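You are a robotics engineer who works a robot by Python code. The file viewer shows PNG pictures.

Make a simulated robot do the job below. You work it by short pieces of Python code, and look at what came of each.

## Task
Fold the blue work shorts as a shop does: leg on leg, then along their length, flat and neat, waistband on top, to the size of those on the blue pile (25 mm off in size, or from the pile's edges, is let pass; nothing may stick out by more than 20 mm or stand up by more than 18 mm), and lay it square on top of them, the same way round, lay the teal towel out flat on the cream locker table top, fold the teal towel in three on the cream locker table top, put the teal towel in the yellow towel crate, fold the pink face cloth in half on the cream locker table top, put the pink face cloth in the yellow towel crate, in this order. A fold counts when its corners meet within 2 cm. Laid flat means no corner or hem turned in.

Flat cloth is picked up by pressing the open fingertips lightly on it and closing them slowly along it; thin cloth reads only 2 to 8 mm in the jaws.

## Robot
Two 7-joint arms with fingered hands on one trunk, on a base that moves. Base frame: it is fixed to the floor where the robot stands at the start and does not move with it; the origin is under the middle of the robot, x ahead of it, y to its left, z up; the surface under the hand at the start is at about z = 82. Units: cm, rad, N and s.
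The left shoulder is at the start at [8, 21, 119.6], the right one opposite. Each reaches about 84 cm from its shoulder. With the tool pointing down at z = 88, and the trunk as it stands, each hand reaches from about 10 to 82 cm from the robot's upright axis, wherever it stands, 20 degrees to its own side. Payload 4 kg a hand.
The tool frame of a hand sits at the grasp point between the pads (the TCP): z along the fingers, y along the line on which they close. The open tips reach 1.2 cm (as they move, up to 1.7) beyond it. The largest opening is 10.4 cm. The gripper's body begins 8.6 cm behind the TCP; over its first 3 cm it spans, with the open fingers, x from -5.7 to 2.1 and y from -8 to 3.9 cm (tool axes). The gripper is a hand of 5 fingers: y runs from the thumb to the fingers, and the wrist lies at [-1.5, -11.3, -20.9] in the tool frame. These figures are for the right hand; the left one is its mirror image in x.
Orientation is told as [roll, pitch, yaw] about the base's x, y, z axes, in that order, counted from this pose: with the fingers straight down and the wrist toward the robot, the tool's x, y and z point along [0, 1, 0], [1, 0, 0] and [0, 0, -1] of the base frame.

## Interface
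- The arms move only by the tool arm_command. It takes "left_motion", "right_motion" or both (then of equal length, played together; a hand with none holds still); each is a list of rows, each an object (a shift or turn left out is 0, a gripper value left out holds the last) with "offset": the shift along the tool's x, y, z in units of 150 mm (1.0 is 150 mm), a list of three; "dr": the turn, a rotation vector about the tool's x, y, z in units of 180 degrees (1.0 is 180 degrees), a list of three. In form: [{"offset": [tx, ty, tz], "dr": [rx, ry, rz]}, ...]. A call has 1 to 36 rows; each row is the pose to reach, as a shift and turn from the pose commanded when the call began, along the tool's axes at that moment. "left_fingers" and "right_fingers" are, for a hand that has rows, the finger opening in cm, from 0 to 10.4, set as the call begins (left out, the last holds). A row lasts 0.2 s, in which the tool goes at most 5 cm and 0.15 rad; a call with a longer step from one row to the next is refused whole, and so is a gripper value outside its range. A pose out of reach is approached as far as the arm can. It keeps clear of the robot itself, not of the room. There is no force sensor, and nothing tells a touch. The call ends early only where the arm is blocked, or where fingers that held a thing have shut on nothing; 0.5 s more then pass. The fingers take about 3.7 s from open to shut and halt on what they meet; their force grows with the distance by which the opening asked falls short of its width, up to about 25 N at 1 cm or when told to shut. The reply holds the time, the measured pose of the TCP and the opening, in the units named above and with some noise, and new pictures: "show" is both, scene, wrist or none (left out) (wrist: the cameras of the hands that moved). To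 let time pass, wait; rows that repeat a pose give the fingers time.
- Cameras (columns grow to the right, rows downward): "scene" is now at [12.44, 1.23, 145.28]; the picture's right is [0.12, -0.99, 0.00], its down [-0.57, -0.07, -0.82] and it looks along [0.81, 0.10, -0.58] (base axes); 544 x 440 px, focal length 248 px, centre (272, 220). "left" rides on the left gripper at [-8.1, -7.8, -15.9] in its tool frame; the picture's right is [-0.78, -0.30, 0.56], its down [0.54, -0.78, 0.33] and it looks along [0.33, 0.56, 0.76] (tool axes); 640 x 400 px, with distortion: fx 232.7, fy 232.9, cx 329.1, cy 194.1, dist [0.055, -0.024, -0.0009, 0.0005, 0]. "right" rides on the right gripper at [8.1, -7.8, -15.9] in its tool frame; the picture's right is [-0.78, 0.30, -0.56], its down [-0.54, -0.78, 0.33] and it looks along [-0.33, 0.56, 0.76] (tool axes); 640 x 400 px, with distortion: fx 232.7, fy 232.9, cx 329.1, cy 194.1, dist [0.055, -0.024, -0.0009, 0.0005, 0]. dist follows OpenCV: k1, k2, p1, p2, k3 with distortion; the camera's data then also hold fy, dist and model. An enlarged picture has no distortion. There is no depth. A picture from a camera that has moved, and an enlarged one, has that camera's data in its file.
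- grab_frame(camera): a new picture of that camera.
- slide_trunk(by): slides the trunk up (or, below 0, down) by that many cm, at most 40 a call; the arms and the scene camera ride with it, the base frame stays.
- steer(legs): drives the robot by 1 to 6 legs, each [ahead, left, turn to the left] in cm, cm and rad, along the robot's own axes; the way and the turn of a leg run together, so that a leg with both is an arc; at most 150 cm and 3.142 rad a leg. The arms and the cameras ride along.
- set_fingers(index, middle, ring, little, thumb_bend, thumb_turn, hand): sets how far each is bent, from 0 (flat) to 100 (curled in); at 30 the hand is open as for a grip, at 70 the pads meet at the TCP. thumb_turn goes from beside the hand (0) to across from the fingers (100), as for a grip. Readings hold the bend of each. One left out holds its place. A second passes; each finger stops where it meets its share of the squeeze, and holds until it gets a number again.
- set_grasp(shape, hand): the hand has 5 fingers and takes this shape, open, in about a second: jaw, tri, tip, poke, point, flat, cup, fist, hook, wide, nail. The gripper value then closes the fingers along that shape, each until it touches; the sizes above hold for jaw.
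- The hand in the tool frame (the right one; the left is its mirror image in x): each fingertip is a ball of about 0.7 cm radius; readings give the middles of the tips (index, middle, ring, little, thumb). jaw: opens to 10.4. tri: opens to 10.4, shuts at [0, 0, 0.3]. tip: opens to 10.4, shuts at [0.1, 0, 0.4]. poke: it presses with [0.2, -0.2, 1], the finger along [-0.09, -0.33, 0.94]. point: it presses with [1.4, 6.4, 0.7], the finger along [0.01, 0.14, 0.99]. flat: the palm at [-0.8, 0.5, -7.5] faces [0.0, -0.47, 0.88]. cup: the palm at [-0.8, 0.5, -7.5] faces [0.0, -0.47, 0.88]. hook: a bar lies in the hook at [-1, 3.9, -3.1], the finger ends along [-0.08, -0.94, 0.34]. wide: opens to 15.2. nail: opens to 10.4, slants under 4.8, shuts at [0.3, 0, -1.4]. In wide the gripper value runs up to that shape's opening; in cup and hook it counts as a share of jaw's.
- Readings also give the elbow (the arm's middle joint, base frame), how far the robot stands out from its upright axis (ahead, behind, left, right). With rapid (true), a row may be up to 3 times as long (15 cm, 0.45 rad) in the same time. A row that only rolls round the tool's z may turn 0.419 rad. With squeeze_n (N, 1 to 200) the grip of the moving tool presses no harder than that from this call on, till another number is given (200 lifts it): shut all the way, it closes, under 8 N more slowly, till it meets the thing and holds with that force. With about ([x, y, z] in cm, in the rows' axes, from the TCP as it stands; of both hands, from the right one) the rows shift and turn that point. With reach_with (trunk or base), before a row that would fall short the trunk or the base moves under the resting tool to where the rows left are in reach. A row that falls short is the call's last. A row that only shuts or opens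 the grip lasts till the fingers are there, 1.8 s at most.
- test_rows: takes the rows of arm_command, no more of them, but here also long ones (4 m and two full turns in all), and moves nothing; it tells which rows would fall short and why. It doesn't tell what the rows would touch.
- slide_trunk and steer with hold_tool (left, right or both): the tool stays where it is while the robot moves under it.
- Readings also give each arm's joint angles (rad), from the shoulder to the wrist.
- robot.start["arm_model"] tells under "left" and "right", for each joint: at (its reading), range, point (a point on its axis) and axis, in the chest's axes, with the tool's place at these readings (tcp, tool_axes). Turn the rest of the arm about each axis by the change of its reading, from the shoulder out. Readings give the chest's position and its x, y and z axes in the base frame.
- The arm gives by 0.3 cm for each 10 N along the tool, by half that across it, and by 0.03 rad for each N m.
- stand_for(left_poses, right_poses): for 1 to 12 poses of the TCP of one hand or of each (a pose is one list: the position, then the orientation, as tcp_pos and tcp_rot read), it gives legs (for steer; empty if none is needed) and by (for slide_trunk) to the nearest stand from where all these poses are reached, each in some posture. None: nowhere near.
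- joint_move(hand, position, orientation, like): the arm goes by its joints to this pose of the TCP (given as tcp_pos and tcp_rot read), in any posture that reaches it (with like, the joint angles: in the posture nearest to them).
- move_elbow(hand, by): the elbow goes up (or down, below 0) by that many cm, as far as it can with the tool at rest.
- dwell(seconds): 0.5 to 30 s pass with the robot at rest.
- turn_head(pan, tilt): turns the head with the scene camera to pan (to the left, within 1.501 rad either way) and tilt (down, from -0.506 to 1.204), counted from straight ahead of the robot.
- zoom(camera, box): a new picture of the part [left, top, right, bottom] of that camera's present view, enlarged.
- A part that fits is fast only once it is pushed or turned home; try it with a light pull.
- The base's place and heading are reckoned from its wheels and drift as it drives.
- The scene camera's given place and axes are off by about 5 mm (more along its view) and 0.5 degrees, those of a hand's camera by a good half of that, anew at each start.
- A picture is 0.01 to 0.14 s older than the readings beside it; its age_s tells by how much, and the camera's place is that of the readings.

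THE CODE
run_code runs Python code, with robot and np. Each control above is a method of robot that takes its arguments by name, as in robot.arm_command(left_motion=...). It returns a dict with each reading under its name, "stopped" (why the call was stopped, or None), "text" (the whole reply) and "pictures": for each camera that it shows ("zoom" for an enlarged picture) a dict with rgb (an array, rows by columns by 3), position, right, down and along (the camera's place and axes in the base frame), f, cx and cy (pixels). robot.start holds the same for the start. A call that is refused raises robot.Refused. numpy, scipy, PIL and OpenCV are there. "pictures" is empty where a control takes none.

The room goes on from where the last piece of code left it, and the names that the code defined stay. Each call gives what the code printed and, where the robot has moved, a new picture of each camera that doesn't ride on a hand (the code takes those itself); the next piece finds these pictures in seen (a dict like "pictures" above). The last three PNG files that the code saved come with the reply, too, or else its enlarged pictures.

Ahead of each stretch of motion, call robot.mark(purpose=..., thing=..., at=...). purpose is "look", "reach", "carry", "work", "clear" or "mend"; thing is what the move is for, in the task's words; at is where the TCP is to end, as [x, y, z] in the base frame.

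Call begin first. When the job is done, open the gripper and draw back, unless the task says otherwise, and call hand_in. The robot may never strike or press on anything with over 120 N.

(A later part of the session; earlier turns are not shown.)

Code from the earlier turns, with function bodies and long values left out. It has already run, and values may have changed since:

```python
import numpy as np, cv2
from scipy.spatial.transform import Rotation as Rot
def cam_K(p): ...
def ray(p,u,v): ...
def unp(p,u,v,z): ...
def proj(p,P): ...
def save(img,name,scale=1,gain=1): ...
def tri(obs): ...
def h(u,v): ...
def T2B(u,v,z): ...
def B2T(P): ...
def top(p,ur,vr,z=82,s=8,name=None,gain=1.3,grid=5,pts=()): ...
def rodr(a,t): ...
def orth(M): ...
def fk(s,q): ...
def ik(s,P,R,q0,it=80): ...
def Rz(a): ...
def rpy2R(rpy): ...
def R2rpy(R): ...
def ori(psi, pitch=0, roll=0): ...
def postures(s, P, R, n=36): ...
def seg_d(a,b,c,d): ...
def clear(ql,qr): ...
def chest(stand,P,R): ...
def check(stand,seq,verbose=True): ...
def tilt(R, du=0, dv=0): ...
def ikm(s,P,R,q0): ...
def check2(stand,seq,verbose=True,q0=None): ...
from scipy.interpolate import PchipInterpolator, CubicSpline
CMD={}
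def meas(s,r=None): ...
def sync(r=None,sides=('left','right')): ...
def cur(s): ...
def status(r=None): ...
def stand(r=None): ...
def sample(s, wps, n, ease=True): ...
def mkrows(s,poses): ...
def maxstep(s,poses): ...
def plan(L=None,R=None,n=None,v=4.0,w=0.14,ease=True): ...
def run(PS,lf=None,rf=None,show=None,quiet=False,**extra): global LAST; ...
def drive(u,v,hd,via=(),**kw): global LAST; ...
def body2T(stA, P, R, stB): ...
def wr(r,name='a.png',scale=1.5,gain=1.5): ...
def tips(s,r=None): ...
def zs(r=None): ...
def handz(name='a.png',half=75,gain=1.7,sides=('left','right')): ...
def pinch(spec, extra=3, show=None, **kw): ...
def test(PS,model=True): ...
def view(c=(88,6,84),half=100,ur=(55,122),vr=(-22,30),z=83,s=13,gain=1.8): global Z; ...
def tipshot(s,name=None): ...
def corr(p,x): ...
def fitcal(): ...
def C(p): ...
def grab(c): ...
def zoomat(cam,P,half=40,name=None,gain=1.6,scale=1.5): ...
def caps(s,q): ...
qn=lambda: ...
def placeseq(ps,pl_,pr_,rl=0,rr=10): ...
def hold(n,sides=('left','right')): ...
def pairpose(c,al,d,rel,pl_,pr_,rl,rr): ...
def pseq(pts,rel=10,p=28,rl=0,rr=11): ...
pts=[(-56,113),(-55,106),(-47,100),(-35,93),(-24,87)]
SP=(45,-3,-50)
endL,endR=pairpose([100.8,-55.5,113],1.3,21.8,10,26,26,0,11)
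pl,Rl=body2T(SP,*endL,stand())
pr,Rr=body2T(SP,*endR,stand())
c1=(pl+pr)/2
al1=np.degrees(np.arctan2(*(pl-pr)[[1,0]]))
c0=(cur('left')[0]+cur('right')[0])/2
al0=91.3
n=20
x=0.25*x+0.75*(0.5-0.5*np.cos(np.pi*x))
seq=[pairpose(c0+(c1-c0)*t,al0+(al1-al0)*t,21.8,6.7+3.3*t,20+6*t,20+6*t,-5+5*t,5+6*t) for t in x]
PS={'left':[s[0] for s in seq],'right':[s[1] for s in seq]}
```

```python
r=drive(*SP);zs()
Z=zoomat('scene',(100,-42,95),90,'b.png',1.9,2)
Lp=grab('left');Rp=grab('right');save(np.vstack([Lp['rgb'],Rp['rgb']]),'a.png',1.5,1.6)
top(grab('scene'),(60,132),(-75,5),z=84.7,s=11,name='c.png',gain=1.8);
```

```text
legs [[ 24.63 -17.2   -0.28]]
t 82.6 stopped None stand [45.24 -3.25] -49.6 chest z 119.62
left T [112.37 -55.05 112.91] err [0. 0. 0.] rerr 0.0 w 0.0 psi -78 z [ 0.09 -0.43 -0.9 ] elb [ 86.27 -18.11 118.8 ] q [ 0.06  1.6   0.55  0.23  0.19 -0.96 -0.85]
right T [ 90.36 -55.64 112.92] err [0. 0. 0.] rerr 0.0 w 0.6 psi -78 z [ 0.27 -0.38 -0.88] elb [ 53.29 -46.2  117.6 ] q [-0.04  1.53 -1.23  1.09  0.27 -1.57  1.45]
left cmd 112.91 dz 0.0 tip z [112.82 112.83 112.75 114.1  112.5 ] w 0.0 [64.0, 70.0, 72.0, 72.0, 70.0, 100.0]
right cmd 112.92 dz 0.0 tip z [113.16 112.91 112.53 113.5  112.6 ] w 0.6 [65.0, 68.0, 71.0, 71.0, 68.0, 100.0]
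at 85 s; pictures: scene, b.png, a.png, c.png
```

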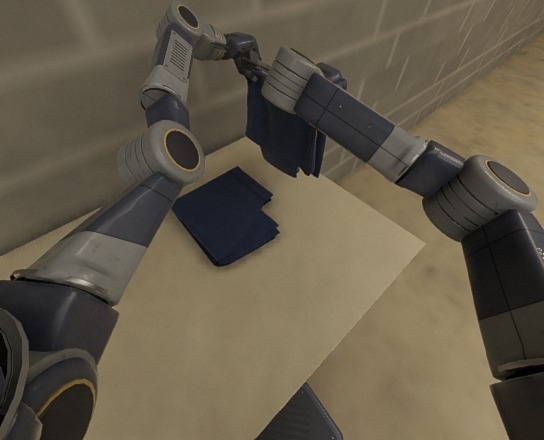

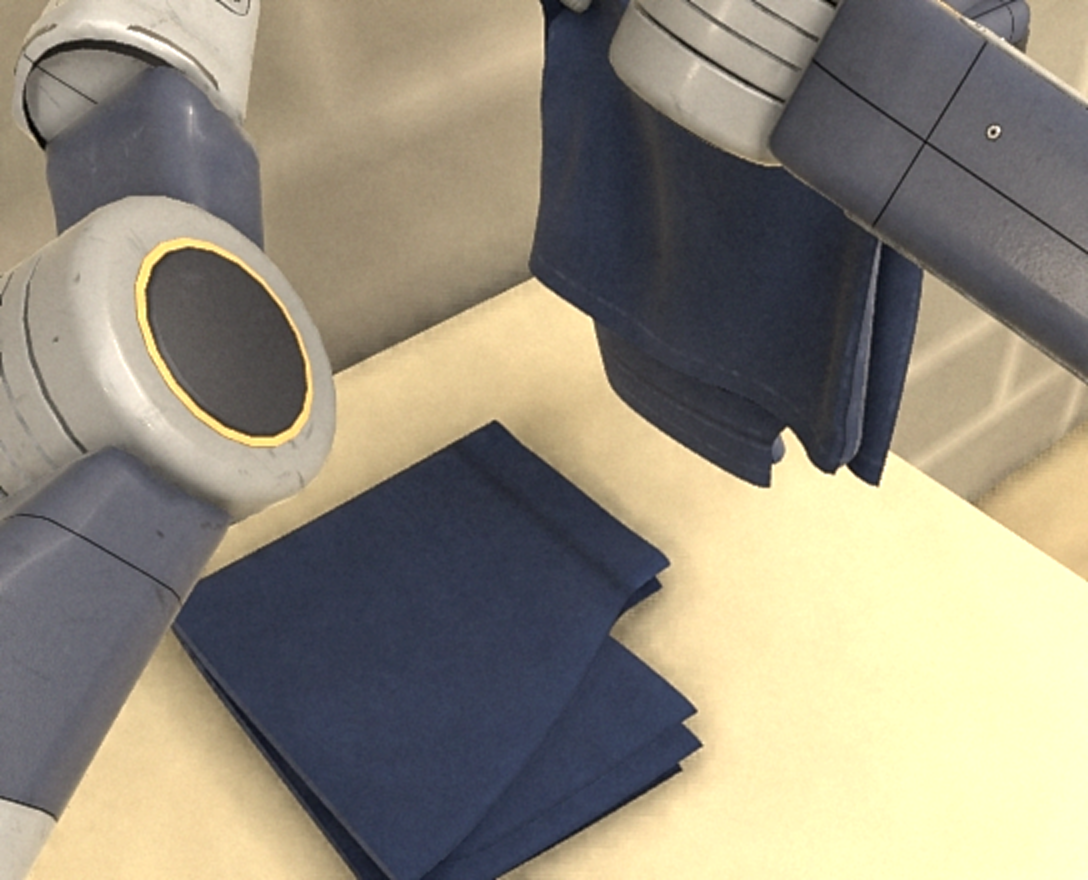

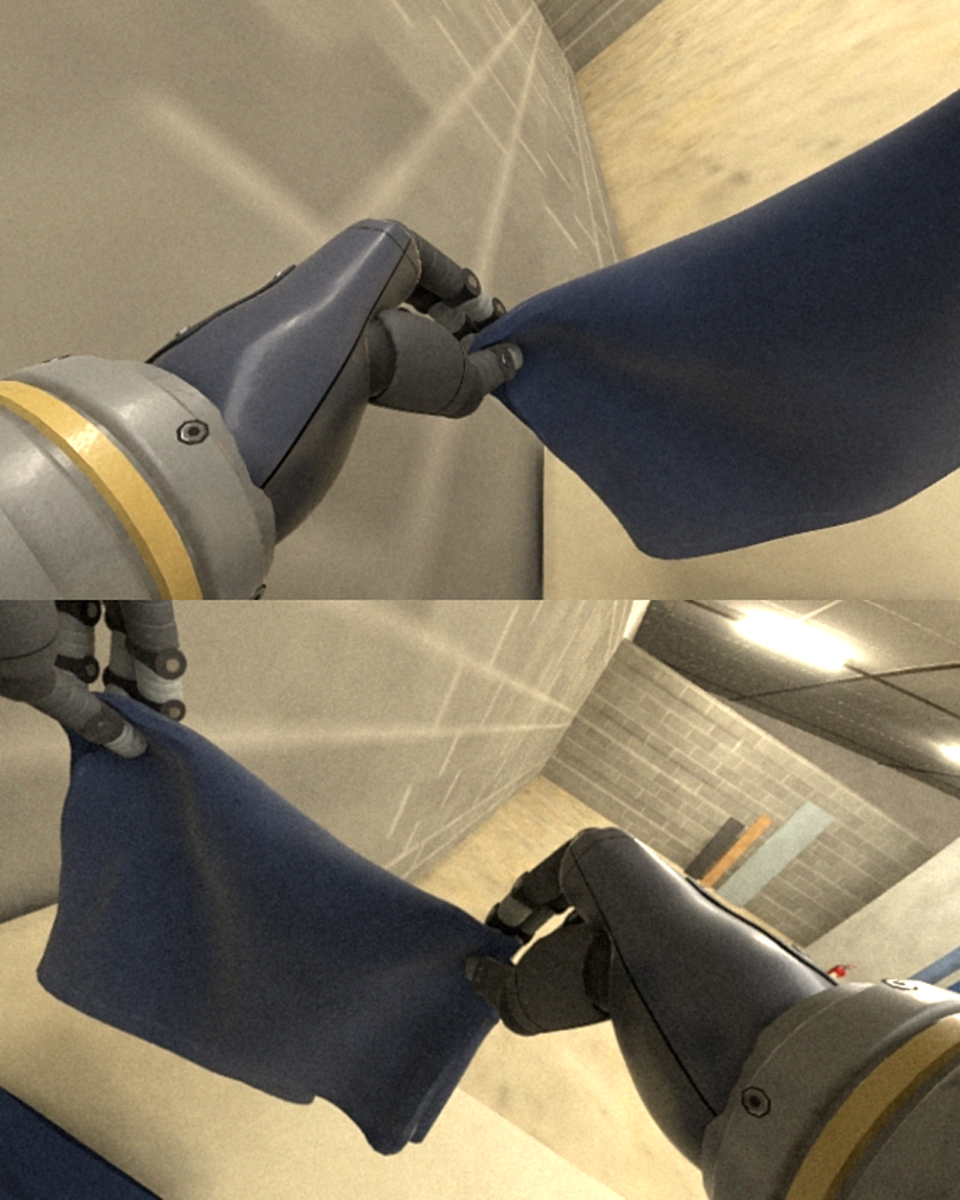

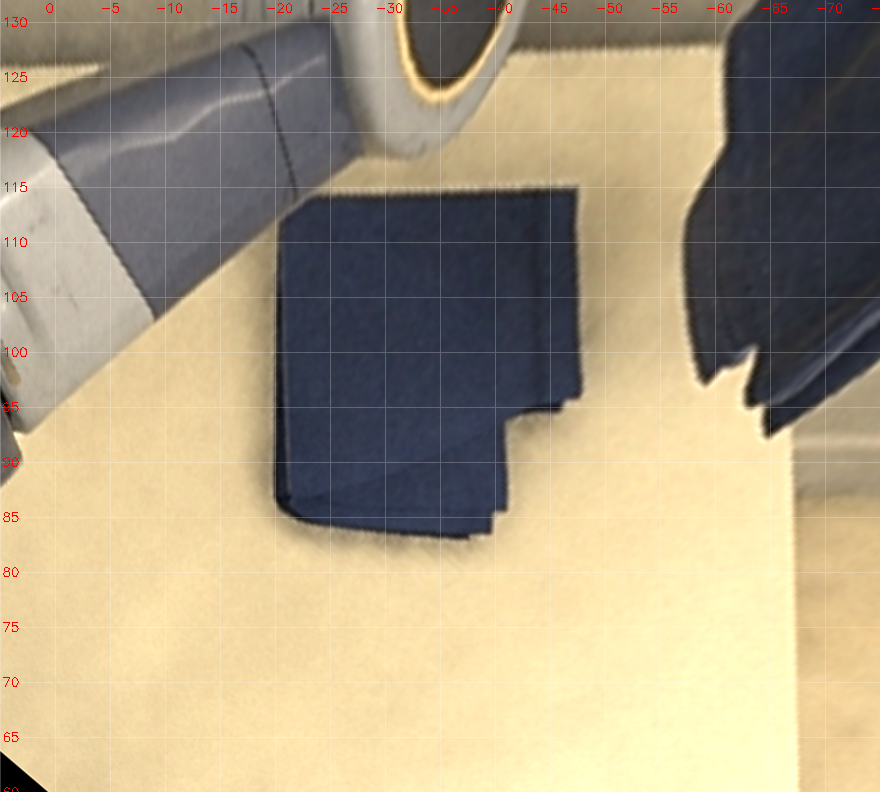

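```python
def pairpath(wps,n,ease=True):
    # wps: (frac, params vector) params: cu,cv,cz,al,d,rel,pl,pr,rl,rr
    ts=[w[0] for w in wps];f=PchipInterpolator(ts,np.array([w[1] for w in wps],float))
    x=np.arange(1,n+1)/n
    if ease:x=0.35*x+0.65*(0.5-0.5*np.cos(np.pi*x))
    seq=[pairpose(p[:3],*p[3:]) for p in f(x)]
    return {'left':[s[0] for s in seq],'right':[s[1] for s in seq]}
W=[(0,[101.35,-55.35,112.9,1.5,22.0,10.3,26,26,0,11]),
   (0.15,[101.0,-55,107.5,1.3,21.9,10,27,27,0,11]),
   (0.35,[100.9,-50,101.5,1.3,21.9,10,28,28,0,11]),
   (0.5,[100.9,-44.5,98,1.3,21.9,10,28,28,0,11]),
   (0.8,[100.8,-33,91.5,1.3,21.9,10,30,30,0,11]),
   (1,[100.8,-27,88.3,1.3,21.9,10,32,32,0,11])]
PS=pairpath(W,24);test(PS)
check2(stand(),list(zip(PS['left'],PS['right']))[::3],q0=qn());
```

```text
n [24, 24] [array([2.58, 0.01]), array([2.58, 0.01])] every row is in reach
model err 0.0 0.0 min clr -7.0 at 23
0.0 0.0 clr 3.9 [ 0.09  1.63  0.56  0.11  0.21 -0.89 -0.88] [-0.05  1.51 -1.24  1.06  0.26 -1.54  1.45] elz 120 117
0.0 0.0 clr 3.9 [ 0.06  1.52  0.58  0.23  0.23 -0.91 -0.93] [-0.04  1.45 -1.27  1.09  0.22 -1.53  1.51] elz 117 116
0.0 0.0 clr 3.8 [ 0.02  1.37  0.61  0.42  0.27 -0.96 -1.  ] [-0.04  1.37 -1.33  1.13  0.16 -1.53  1.6 ] elz 112 113
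0.0 0.0 clr 3.8 [-0.    1.17  0.66  0.71  0.34 -1.09 -1.08] [-0.11  1.29 -1.39  1.17  0.09 -1.61  1.72] elz 107 111
0.0 0.0 clr 1.7 [ 0.01  1.    0.71  0.93  0.42 -1.23 -1.17] [-0.23  1.21 -1.43  1.17  0.04 -1.7   1.83] elz 102 109
0.0 0.0 clr -1.9 [ 0.05  0.86  0.78  1.07  0.52 -1.33 -1.27] [-0.4   1.14 -1.46  1.11  0.   -1.78  1.95] elz 99 107
0.0 0.0 clr -4.8 [ 0.1   0.78  0.82  1.12  0.6  -1.41 -1.37] [-0.54  1.1  -1.46  1.01 -0.01 -1.81  2.03] elz 97 106
0.0 0.0 clr -6.6 [ 0.14  0.73  0.85  1.13  0.65 -1.45 -1.43] [-0.65  1.08 -1.46  0.92 -0.02 -1.82  2.07] elz 96 105
at 85 s; pictures: scene
```

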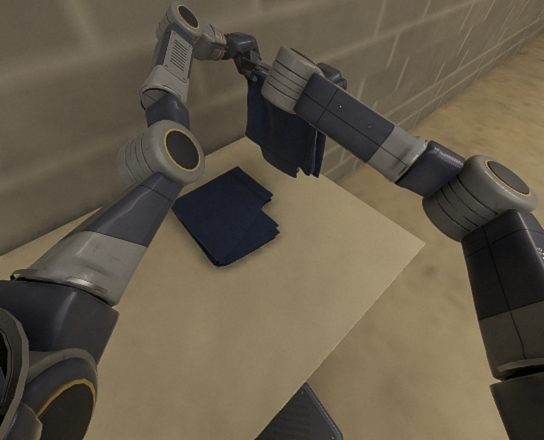

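```python
W=[(0,[101.35,-55.35,112.9,1.5,22.0,10.3,26,26,0,11]),
   (0.3,[101.0,-54.6,107.5,1.3,21.9,10,27,27,0,11]),
   (0.7,[100.9,-50,101.5,1.3,21.9,10,28,28,0,11]),
   (1,[100.9,-44.5,98.3,1.3,21.9,10,28,28,0,11])]
PS=pairpath(W,12)
if test(PS):
    r=run(PS);zs()
    Z=zoomat('scene',(100,-42,90),75,'b.png',1.9,2)
    Lp=grab('left');Rp=grab('right');save(np.vstack([Lp['rgb'],Rp['rgb']]),'a.png',1.5,1.6)
    print('clr',clear(*qn()))
```

```text
n [12, 12] [array([2.28, 0.01]), array([2.28, 0.01])] every row is in reach
model err 0.0 0.0 min clr 2.6 at 11
t 88.4 stopped None stand [45.24 -3.25] -49.6 chest z 119.66
left T [111.66 -44.21  98.39] err [-0.19  0.05  0.09] rerr 0.004 w 0.0 psi -78 z [ 0.09 -0.46 -0.88] elb [ 81.39 -15.71 103.1 ] q [-0.01  1.04  0.66  0.93  0.41 -1.21 -1.1 ]
right T [ 89.97 -44.7   98.27] err [ 0.01  0.05 -0.03] rerr 0.003 w 0.6 psi -79 z [ 0.28 -0.41 -0.87] elb [ 54.98 -42.31 109.6 ] q [-0.18  1.24 -1.41  1.21  0.05 -1.7   1.79]
left cmd 98.3 dz 0.09 tip z [98.35 98.36 98.21 99.54 97.97] w 0.0 [64.0, 70.0, 72.0, 72.0, 70.0, 100.0]
right cmd 98.3 dz -0.03 tip z [98.55 98.3  97.89 98.87 97.94] w 0.6 [65.0, 68.0, 71.0, 71.0, 68.0, 100.0]
clr 2.555245098282296
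at 89 s; pictures: scene, b.png, a.png
```

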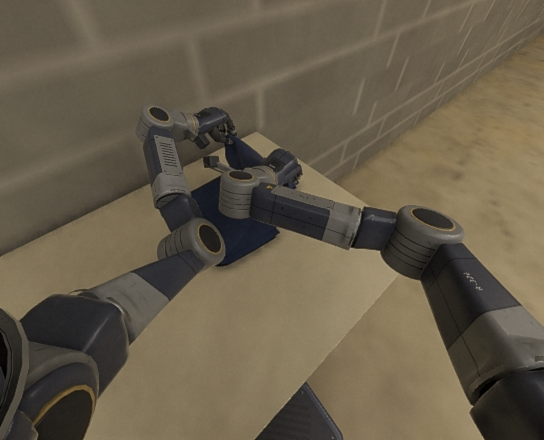

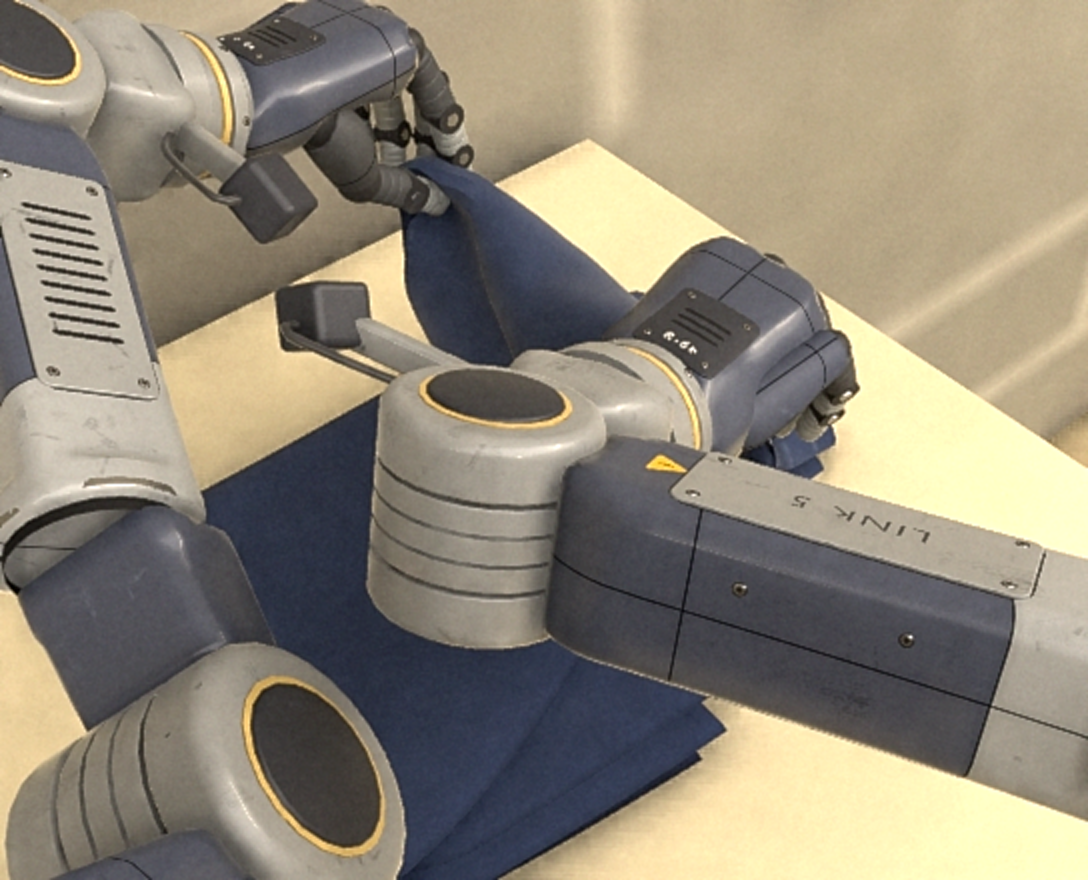

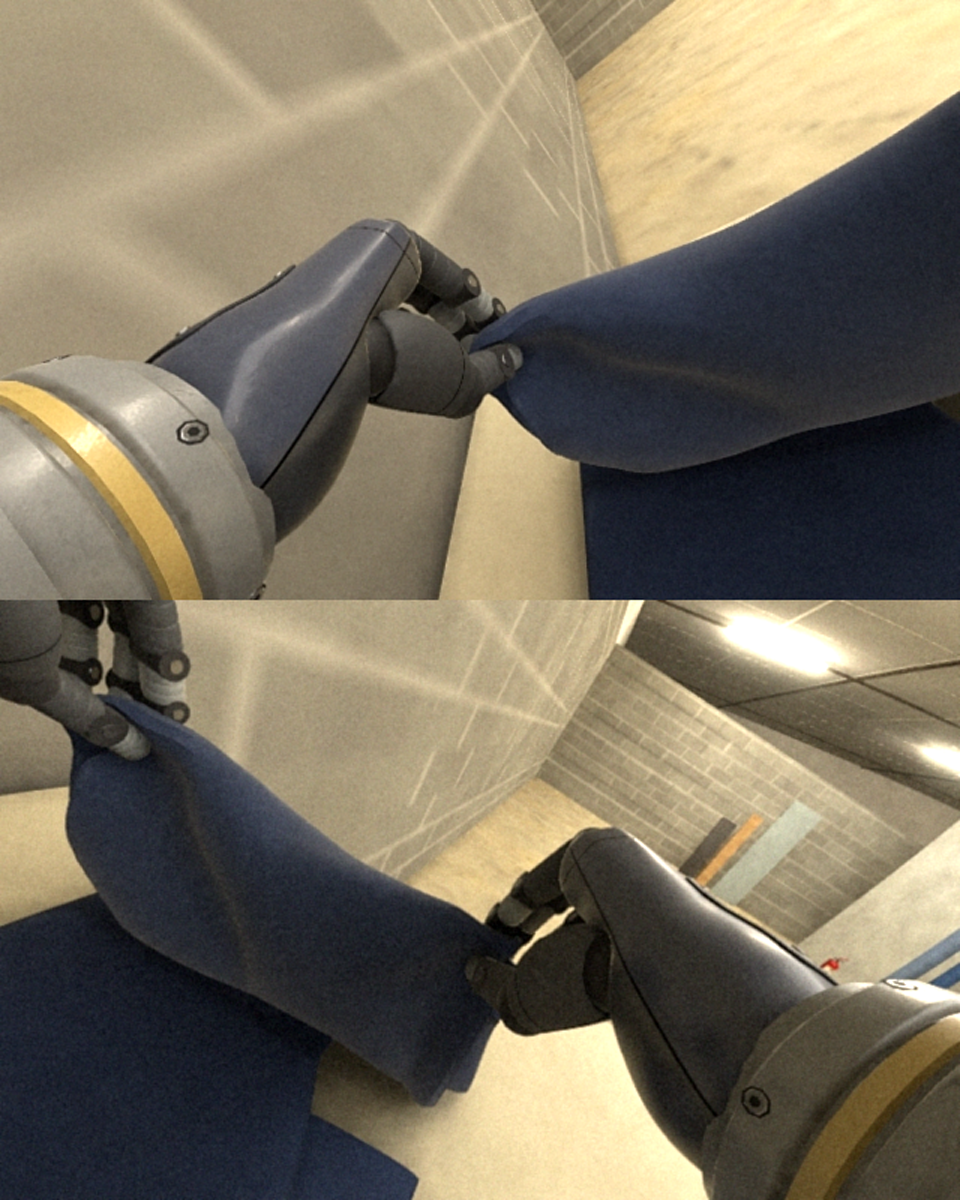

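```python
def swivel(s,q,q3):
    P,R,_,_=fk(s,q);qq=q.copy()
    for t in np.linspace(q[2],q3,25)[1:]:
        for _ in range(8):
            p,Rc,pts,axs=fk(s,qq);e=np.r_[(P-p),30*Rot.from_matrix(R@Rc.T).as_rotvec(),30*(t-qq[2])]
            J=np.vstack([np.cross(axs,p-pts).T,30*axs.T,30*np.eye(7)[2:3]]);qq=qq+np.linalg.solve(J.T@J+0.01*np.eye(7),J.T@e)
    return qq
def devi(s,q0,q1):
    P,R,_,_=fk(s,q0);Rb=Rz(np.radians(stand()[2]));o=[]
    for t in np.linspace(0,1,9):
        p,Rc,_,_=fk(s,q0+(q1-q0)*t);o.append(np.r_[Rb@(p-P),np.degrees(Rot.from_matrix(Rc@R.T).magnitude())])
    return np.array(o)[4]
ql,qr=qn()
qa=swivel('left',ql,0.1);qb=swivel('left',ql,-0.25);qc=swivel('left',ql,-0.9)
for q in(ql,qa,qb,qc): print(q,fk('left',q)[2][3][2]+119.6)
print(devi('left',ql,qc),devi('left',ql,qb),devi('left',qa,qb))
W2=[(0,[100.85,-44.5,98.3,1.3,21.9,10,28,28,0,11]),(0.6,[100.8,-33,91.5,1.3,21.9,10,30,30,0,11]),(1,[100.8,-24.3,87.3,1.3,21.9,10,32,32,0,11])]
PS=pairpath(W2,12)
check2(stand(),list(zip(PS['left'],PS['right']))[2::3],q0=(qc,qr));
```

```text
[-0.01  1.04  0.66  0.93  0.41 -1.21 -1.1 ] 103.11513468182734
[ 0.23  0.96  0.1   0.92  0.76 -1.09 -0.9 ] 100.82674652075781
[ 0.39  0.97 -0.25  0.92  0.97 -0.99 -0.81] 101.09896644643062
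[ 0.64  1.11 -0.9   0.92  1.41 -0.76 -0.68] 105.20283212124296
[ 1.8  -1.99  8.32 10.31] [ 1.44 -0.09  2.64  3.57] [ 0.13 -0.1   0.4   0.5 ]
0.0 0.0 clr 3.8 [ 0.71  1.03 -0.89  0.97  1.44 -0.76 -0.78] [-0.26  1.2  -1.43  1.17  0.03 -1.72  1.85] elz 103 109
0.0 0.0 clr 3.8 [ 0.88  0.88 -0.89  1.08  1.48 -0.81 -0.92] [-0.42  1.13 -1.46  1.09 -0.01 -1.79  1.96] elz 100 107
0.0 0.0 clr 3.9 [ 1.06  0.75 -0.88  1.14  1.54 -0.9  -1.11] [-0.63  1.08 -1.45  0.94 -0.02 -1.83  2.06] elz 97 105
0.0 0.0 clr 3.9 [ 1.16  0.69 -0.87  1.14  1.59 -0.97 -1.24] [-0.79  1.07 -1.43  0.8  -0.01 -1.83  2.12] elz 96 105
at 89 s; pictures: none, as the robot has not moved
```

```python
robot.mark(purpose='carry',thing='blue work shorts',at=T2B(111.7,-24,87).tolist())
r=robot.move_elbow(hand='left',by=-3);LAST=r;print(r['text'][:200]);status()
ql,qr=qn();qb=swivel('left',ql,-0.25);print(qb,devi('left',ql,qb))
```

```text
time: 89.4
left_tcp_pos: [90.38, -79.06, 98.38]
left_tcp_rot: [-0.002, -0.487, -1.712]
left_grip_width: 0.0
left_shape: jaw
left_bend: [64.0, 70.0, 72.0, 72.0, 70.0, 100.0]
left_fingertips: [[-0.78, 1
t 89.4 stopped None stand [45.24 -3.25] -49.6 chest z 119.7
left T [111.66 -44.16  98.38] err [-0.18  0.09  0.08] rerr 0.004 w 0.0 psi -78 z [ 0.09 -0.46 -0.88] elb [ 82.76 -13.31 101.8 ] q [ 0.08  0.99  0.44  0.93  0.55 -1.17 -1.02]
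right T [ 89.98 -44.7   98.28] err [ 0.02  0.05 -0.02] rerr 0.003 w 0.6 psi -79 z [ 0.28 -0.41 -0.87] elb [ 54.98 -42.31 109.6 ] q [-0.18  1.24 -1.41  1.21  0.05 -1.7   1.79]
[ 0.39  0.97 -0.25  0.92  0.97 -0.99 -0.81] [ 0.68 -0.18  1.5   1.96]
at 90 s; pictures: scene
```

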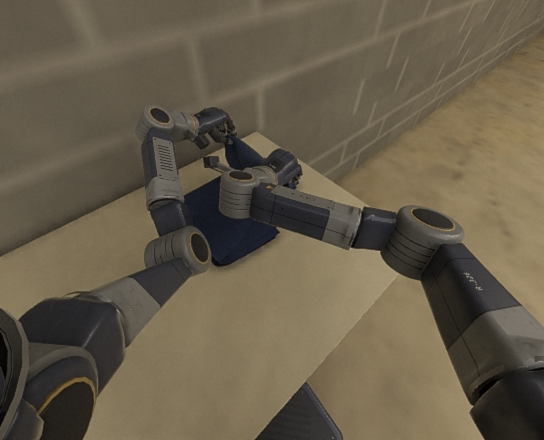

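```python
def jm(s,q3):
    global LAST
    q=np.array(LAST[s+'_joint angles']);qb=swivel(s,q,q3);P,R=CMD[s]
    r=robot.joint_move(hand=s,position=P.tolist(),orientation=R2rpy(R).tolist(),like=qb.tolist());LAST=r;status();return r
r=jm('left',-0.02)
if not r['stopped'] and abs(r['left_joint angles'][2])<0.2: r=jm('left',-0.5)
```

```text
t 90.8 stopped None stand [45.24 -3.25] -49.6 chest z 119.64
left T [111.88 -44.21  98.3 ] err [0.04 0.04 0.  ] rerr 0.005 w 0.0 psi -78 z [ 0.09 -0.46 -0.88] elb [ 85.86  -8.6  100.9 ] q [ 0.28  0.96 -0.01  0.91  0.83 -1.06 -0.88]
right T [ 90.   -44.71  98.26] err [ 0.05  0.04 -0.04] rerr 0.003 w 0.6 psi -79 z [ 0.28 -0.41 -0.87] elb [ 54.98 -42.31 109.6 ] q [-0.18  1.24 -1.41  1.21  0.06 -1.7   1.79]
t 92.4 stopped None stand [45.24 -3.25] -49.6 chest z 119.64
left T [111.85 -44.26  98.31] err [-0.   -0.    0.01] rerr 0.005 w 0.0 psi -78 z [ 0.09 -0.46 -0.88] elb [ 89.39  -3.62 102.2 ] q [ 0.5   1.01 -0.51  0.91  1.14 -0.9  -0.75]
right T [ 89.99 -44.71  98.26] err [ 0.04  0.04 -0.04] rerr 0.003 w 0.6 psi -79 z [ 0.28 -0.41 -0.87] elb [ 54.98 -42.31 109.6 ] q [-0.18  1.24 -1.41  1.21  0.06 -1.7   1.79]
at 93 s; pictures: scene
```

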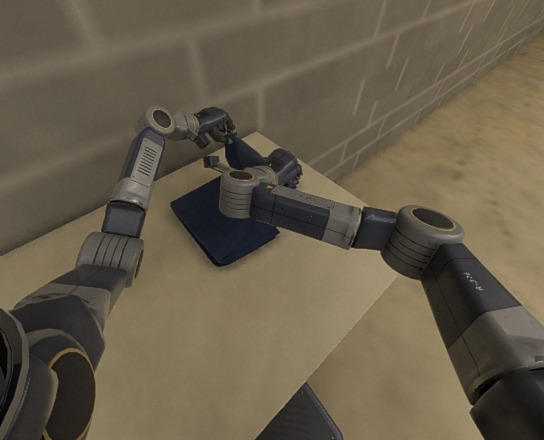

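```python
W2=[(0,[100.9,-44.5,98.3,1.3,21.9,10,28,28,0,11]),(0.65,[100.8,-33,91.8,1.3,21.9,10,30,30,0,11]),(1,[100.8,-27,88.6,1.3,21.9,10,32,32,0,11])]
PS=pairpath(W2,13)
if test(PS):
    r=run(PS);zs()
    Z=zoomat('scene',(99,-34,87),70,'b.png',2.1,2)
    Lp=grab('left');Rp=grab('right');save(np.vstack([Lp['rgb'],Rp['rgb']]),'a.png',1.5,1.6)
    top(Z,(75,125),(-60,-12),z=85.7,s=16,name='c.png',gain=2.3)
```

```text
n [13, 13] [array([2.11, 0.01]), array([2.11, 0.01])] every row is in reach
model err 0.0 0.0 min clr 3.8 at 12
t 95.7 stopped None stand [45.24 -3.25] -49.6 chest z 119.63
left T [111.7  -26.79  88.63] err [-0.05 -0.04  0.03] rerr 0.006 w 0.0 psi -78 z [ 0.1  -0.52 -0.85] elb [81.72  5.11 93.9 ] q [ 0.87  0.6  -0.41  1.17  1.3  -1.11 -1.18]
right T [ 89.87 -27.25  88.56] err [ 0.02 -0.   -0.04] rerr 0.005 w 0.6 psi -79 z [ 0.29 -0.47 -0.83] elb [ 59.75 -29.78 105.3 ] q [-0.68  1.08 -1.46  0.91 -0.02 -1.85  2.09]
left cmd 88.6 dz 0.03 tip z [88.69 88.61 88.44 89.73 88.18] w 0.0 [64.0, 70.0, 72.0, 72.0, 70.0, 100.0]
right cmd 88.6 dz -0.04 tip z [88.93 88.66 88.28 89.16 88.19] w 0.6 [65.0, 68.0, 71.0, 71.0, 68.0, 100.0]
at 96 s; pictures: scene, b.png, a.png, c.png
```

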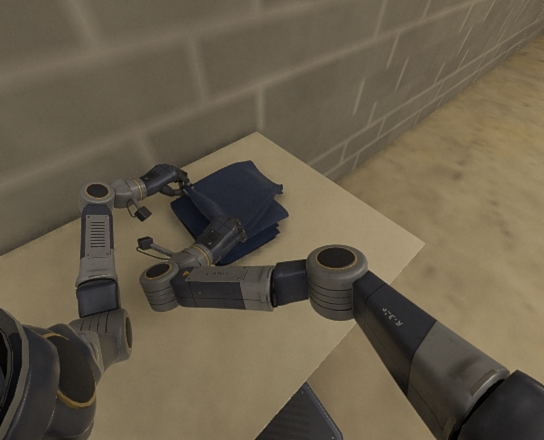

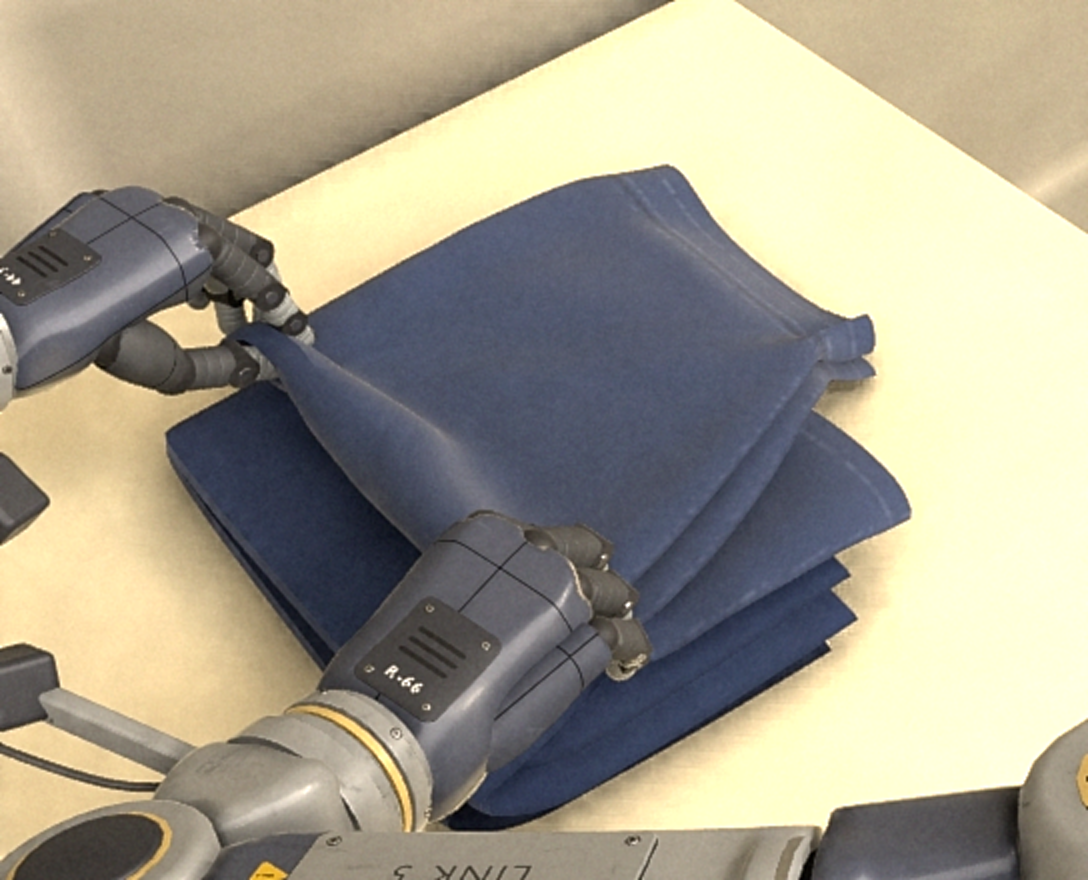

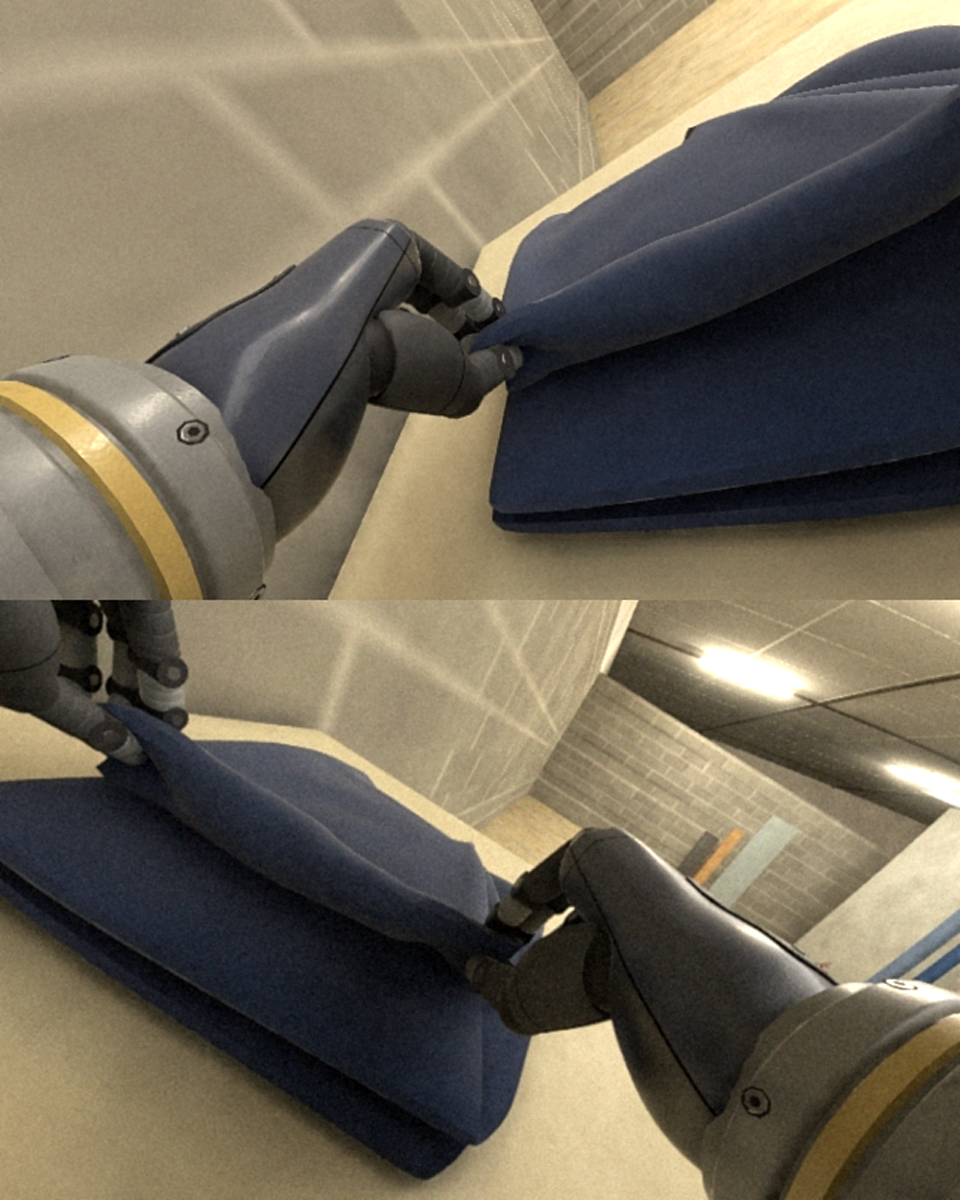

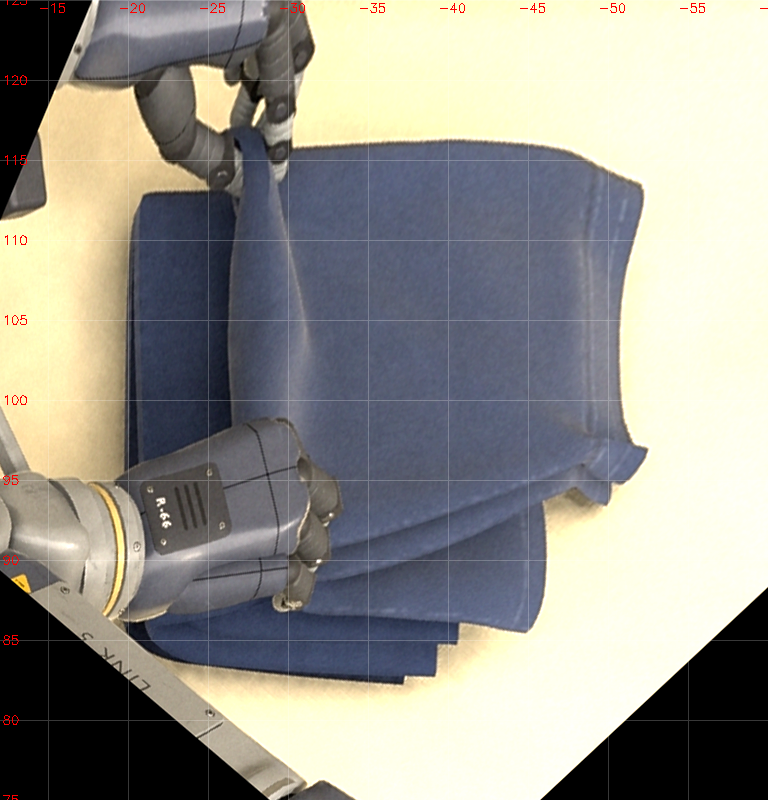

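```python
W2=[(0,[100.8,-27,88.6,1.3,21.9,10,32,32,0,11]),(1,[100.7,-22.9,87.8,1.3,22.2,10,35,35,0,11])]
PS=pairpath(W2,5)
if test(PS):
    r=run(PS);zs()
    Z=zoomat('scene',(99,-34,87),70,'b.png',2.1,2)
    top(Z,(75,125),(-60,-12),z=86.3,s=16,name='c.png',gain=2.3)
    zoomat('scene',(89,-38,86),37,'a.png',2.3,2)
```

```text
n [5, 5] [array([1.13, 0.01]), array([1.13, 0.01])] every row is in reach
model err 0.0 0.0 min clr -0.0 at 4
t 97.2 stopped None stand [45.24 -3.25] -49.6 chest z 119.63
left T [111.67 -22.68  87.89] err [-0.13 -0.03  0.09] rerr 0.004 w 0.0 psi -79 z [ 0.11 -0.56 -0.82] elb [80.24  6.28 93.1 ] q [ 0.95  0.55 -0.36  1.18  1.37 -1.19 -1.3 ]
right T [ 89.65 -23.15  87.78] err [ 0.05  0.   -0.02] rerr 0.004 w 0.6 psi -79 z [ 0.3  -0.51 -0.8 ] elb [ 60.42 -25.4  105.  ] q [-0.85  1.07 -1.44  0.77 -0.03 -1.87  2.14]
left cmd 87.8 dz 0.09 tip z [88.03 87.92 87.71 88.99 87.42] w 0.0 [64.0, 69.0, 72.0, 72.0, 70.0, 100.0]
right cmd 87.8 dz -0.02 tip z [88.22 87.94 87.54 88.39 87.39] w 0.6 [65.0, 68.0, 71.0, 71.0, 68.0, 100.0]
at 97 s; pictures: scene, b.png, c.png, a.png
```

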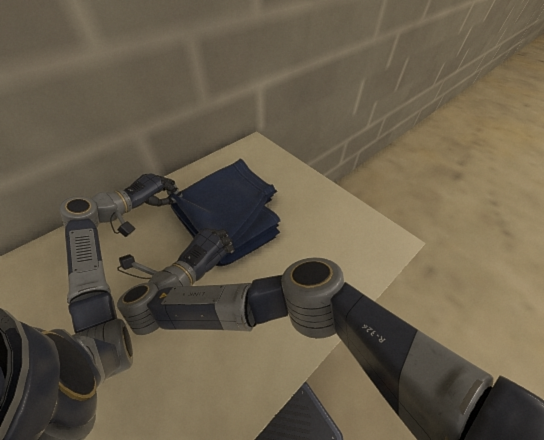

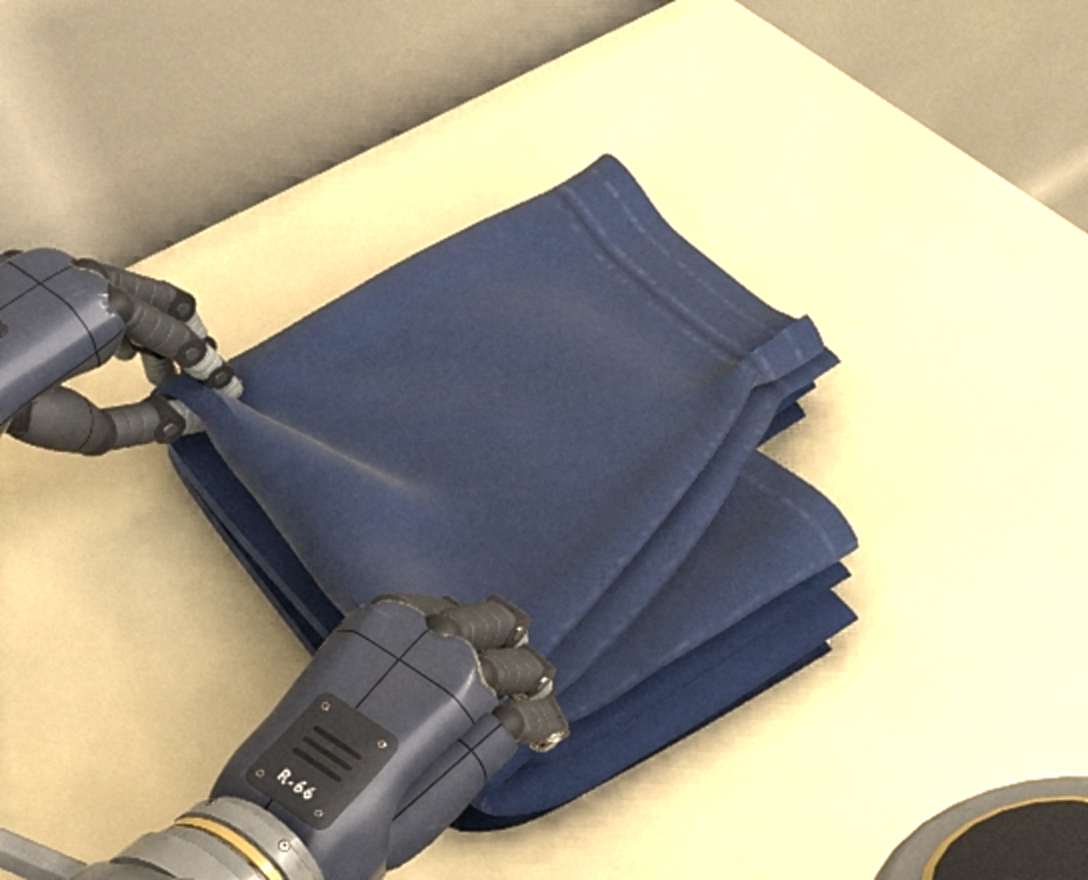

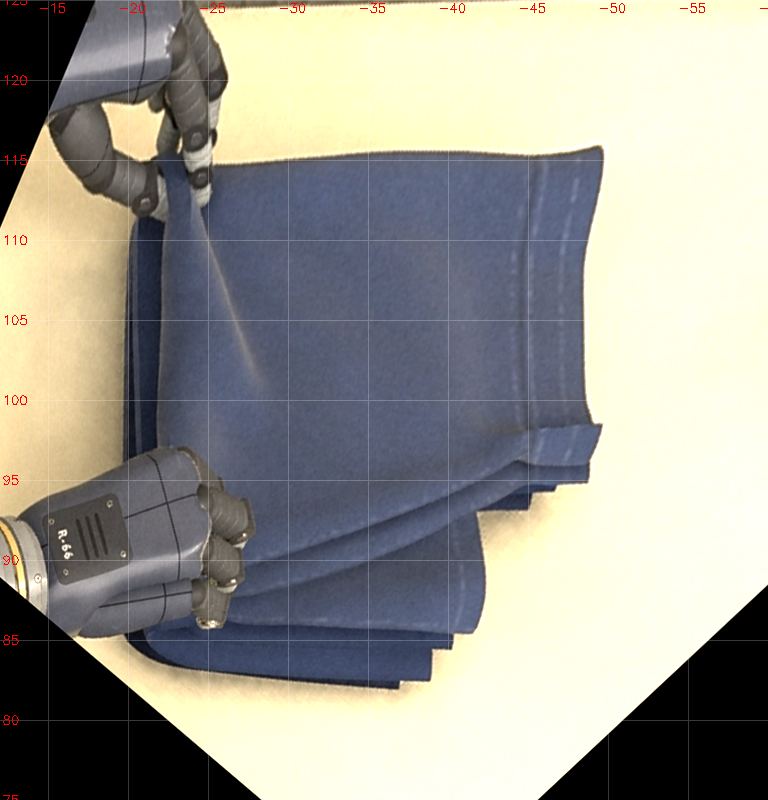

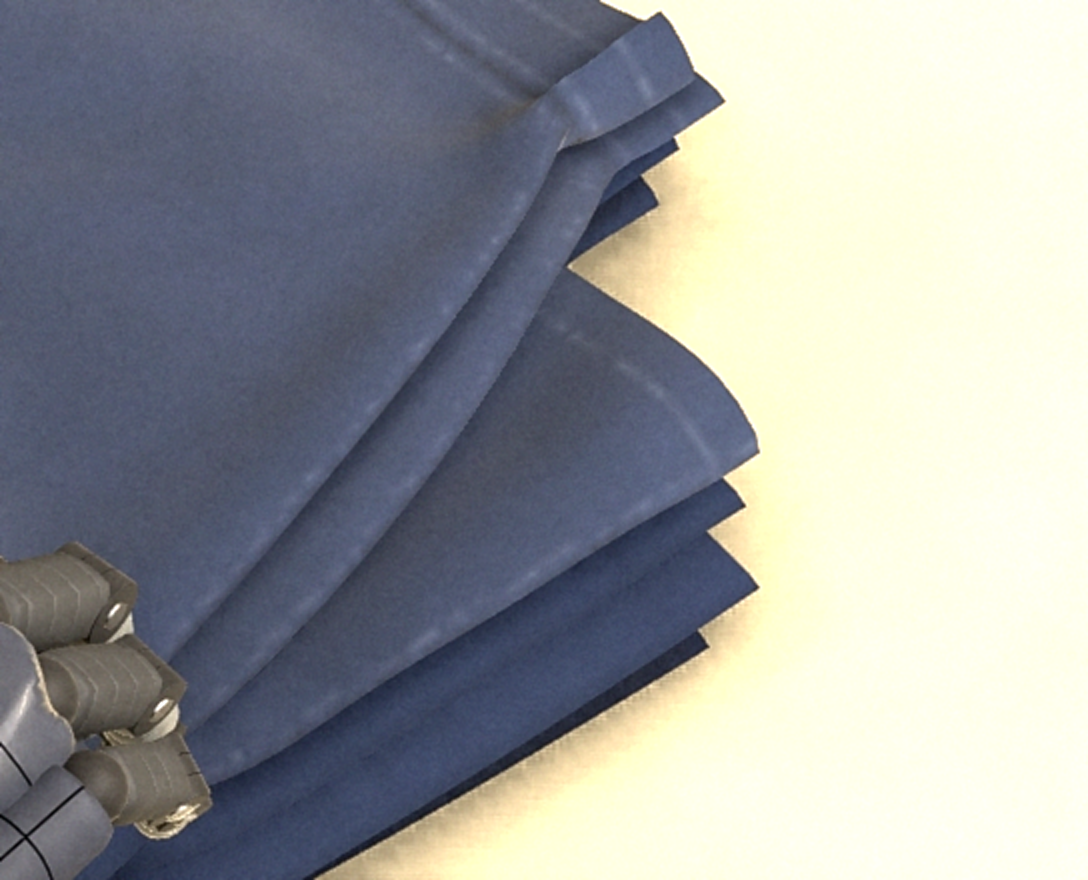

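```python
W2=[(0,[100.7,-22.9,87.8,1.3,22.2,10,35,35,0,11]),(1,[100.6,-22.3,87.6,1.3,22.2,10,33,33,0,11])]
r=run(pairpath(W2,2),quiet=True)
robot.mark(purpose='clear',thing='blue work shorts',at=T2B(110,-20,98).tolist())
W2=[(0,[100.6,-22.3,87.6,1.3,22.2,10,33,33,0,11]),(1,[100.6,-22.2,88.0,1.3,22.2,10,26,26,0,11])]
r=run(pairpath(W2,6),lf=3.6,rf=3.6);zs();handz(half=110);Z=zoomat('scene',(99,-34,87),70,'b.png',2.1,2)
```

```text
t 99.5 stopped None stand [45.24 -3.25] -49.6 chest z 119.62
left T [111.65 -21.92  87.98] err [-0.05  0.03 -0.02] rerr 0.006 w 3.73 psi -78 z [ 0.08 -0.43 -0.9 ] elb [81.72  6.91 94.  ] q [ 0.98  0.61 -0.45  1.23  1.22 -1.23 -1.12]
right T [ 89.52 -22.44  87.97] err [ 0.02  0.01 -0.03] rerr 0.006 w 3.75 psi -79 z [ 0.27 -0.39 -0.88] elb [ 60.27 -27.05 105.1 ] q [-0.78  1.08 -1.36  0.88  0.03 -1.86  2.1 ]
left cmd 88.0 dz -0.02 tip z [88.73 88.77 89.05 90.29 86.61] w 3.73 [56.0, 56.0, 57.0, 56.0, 56.0, 100.0]
right cmd 88.0 dz -0.03 tip z [88.81 88.56 88.57 89.46 86.52] w 3.75 [56.0, 57.0, 56.0, 56.0, 55.0, 100.0]
at 100 s; pictures: scene, a.png, b.png
```

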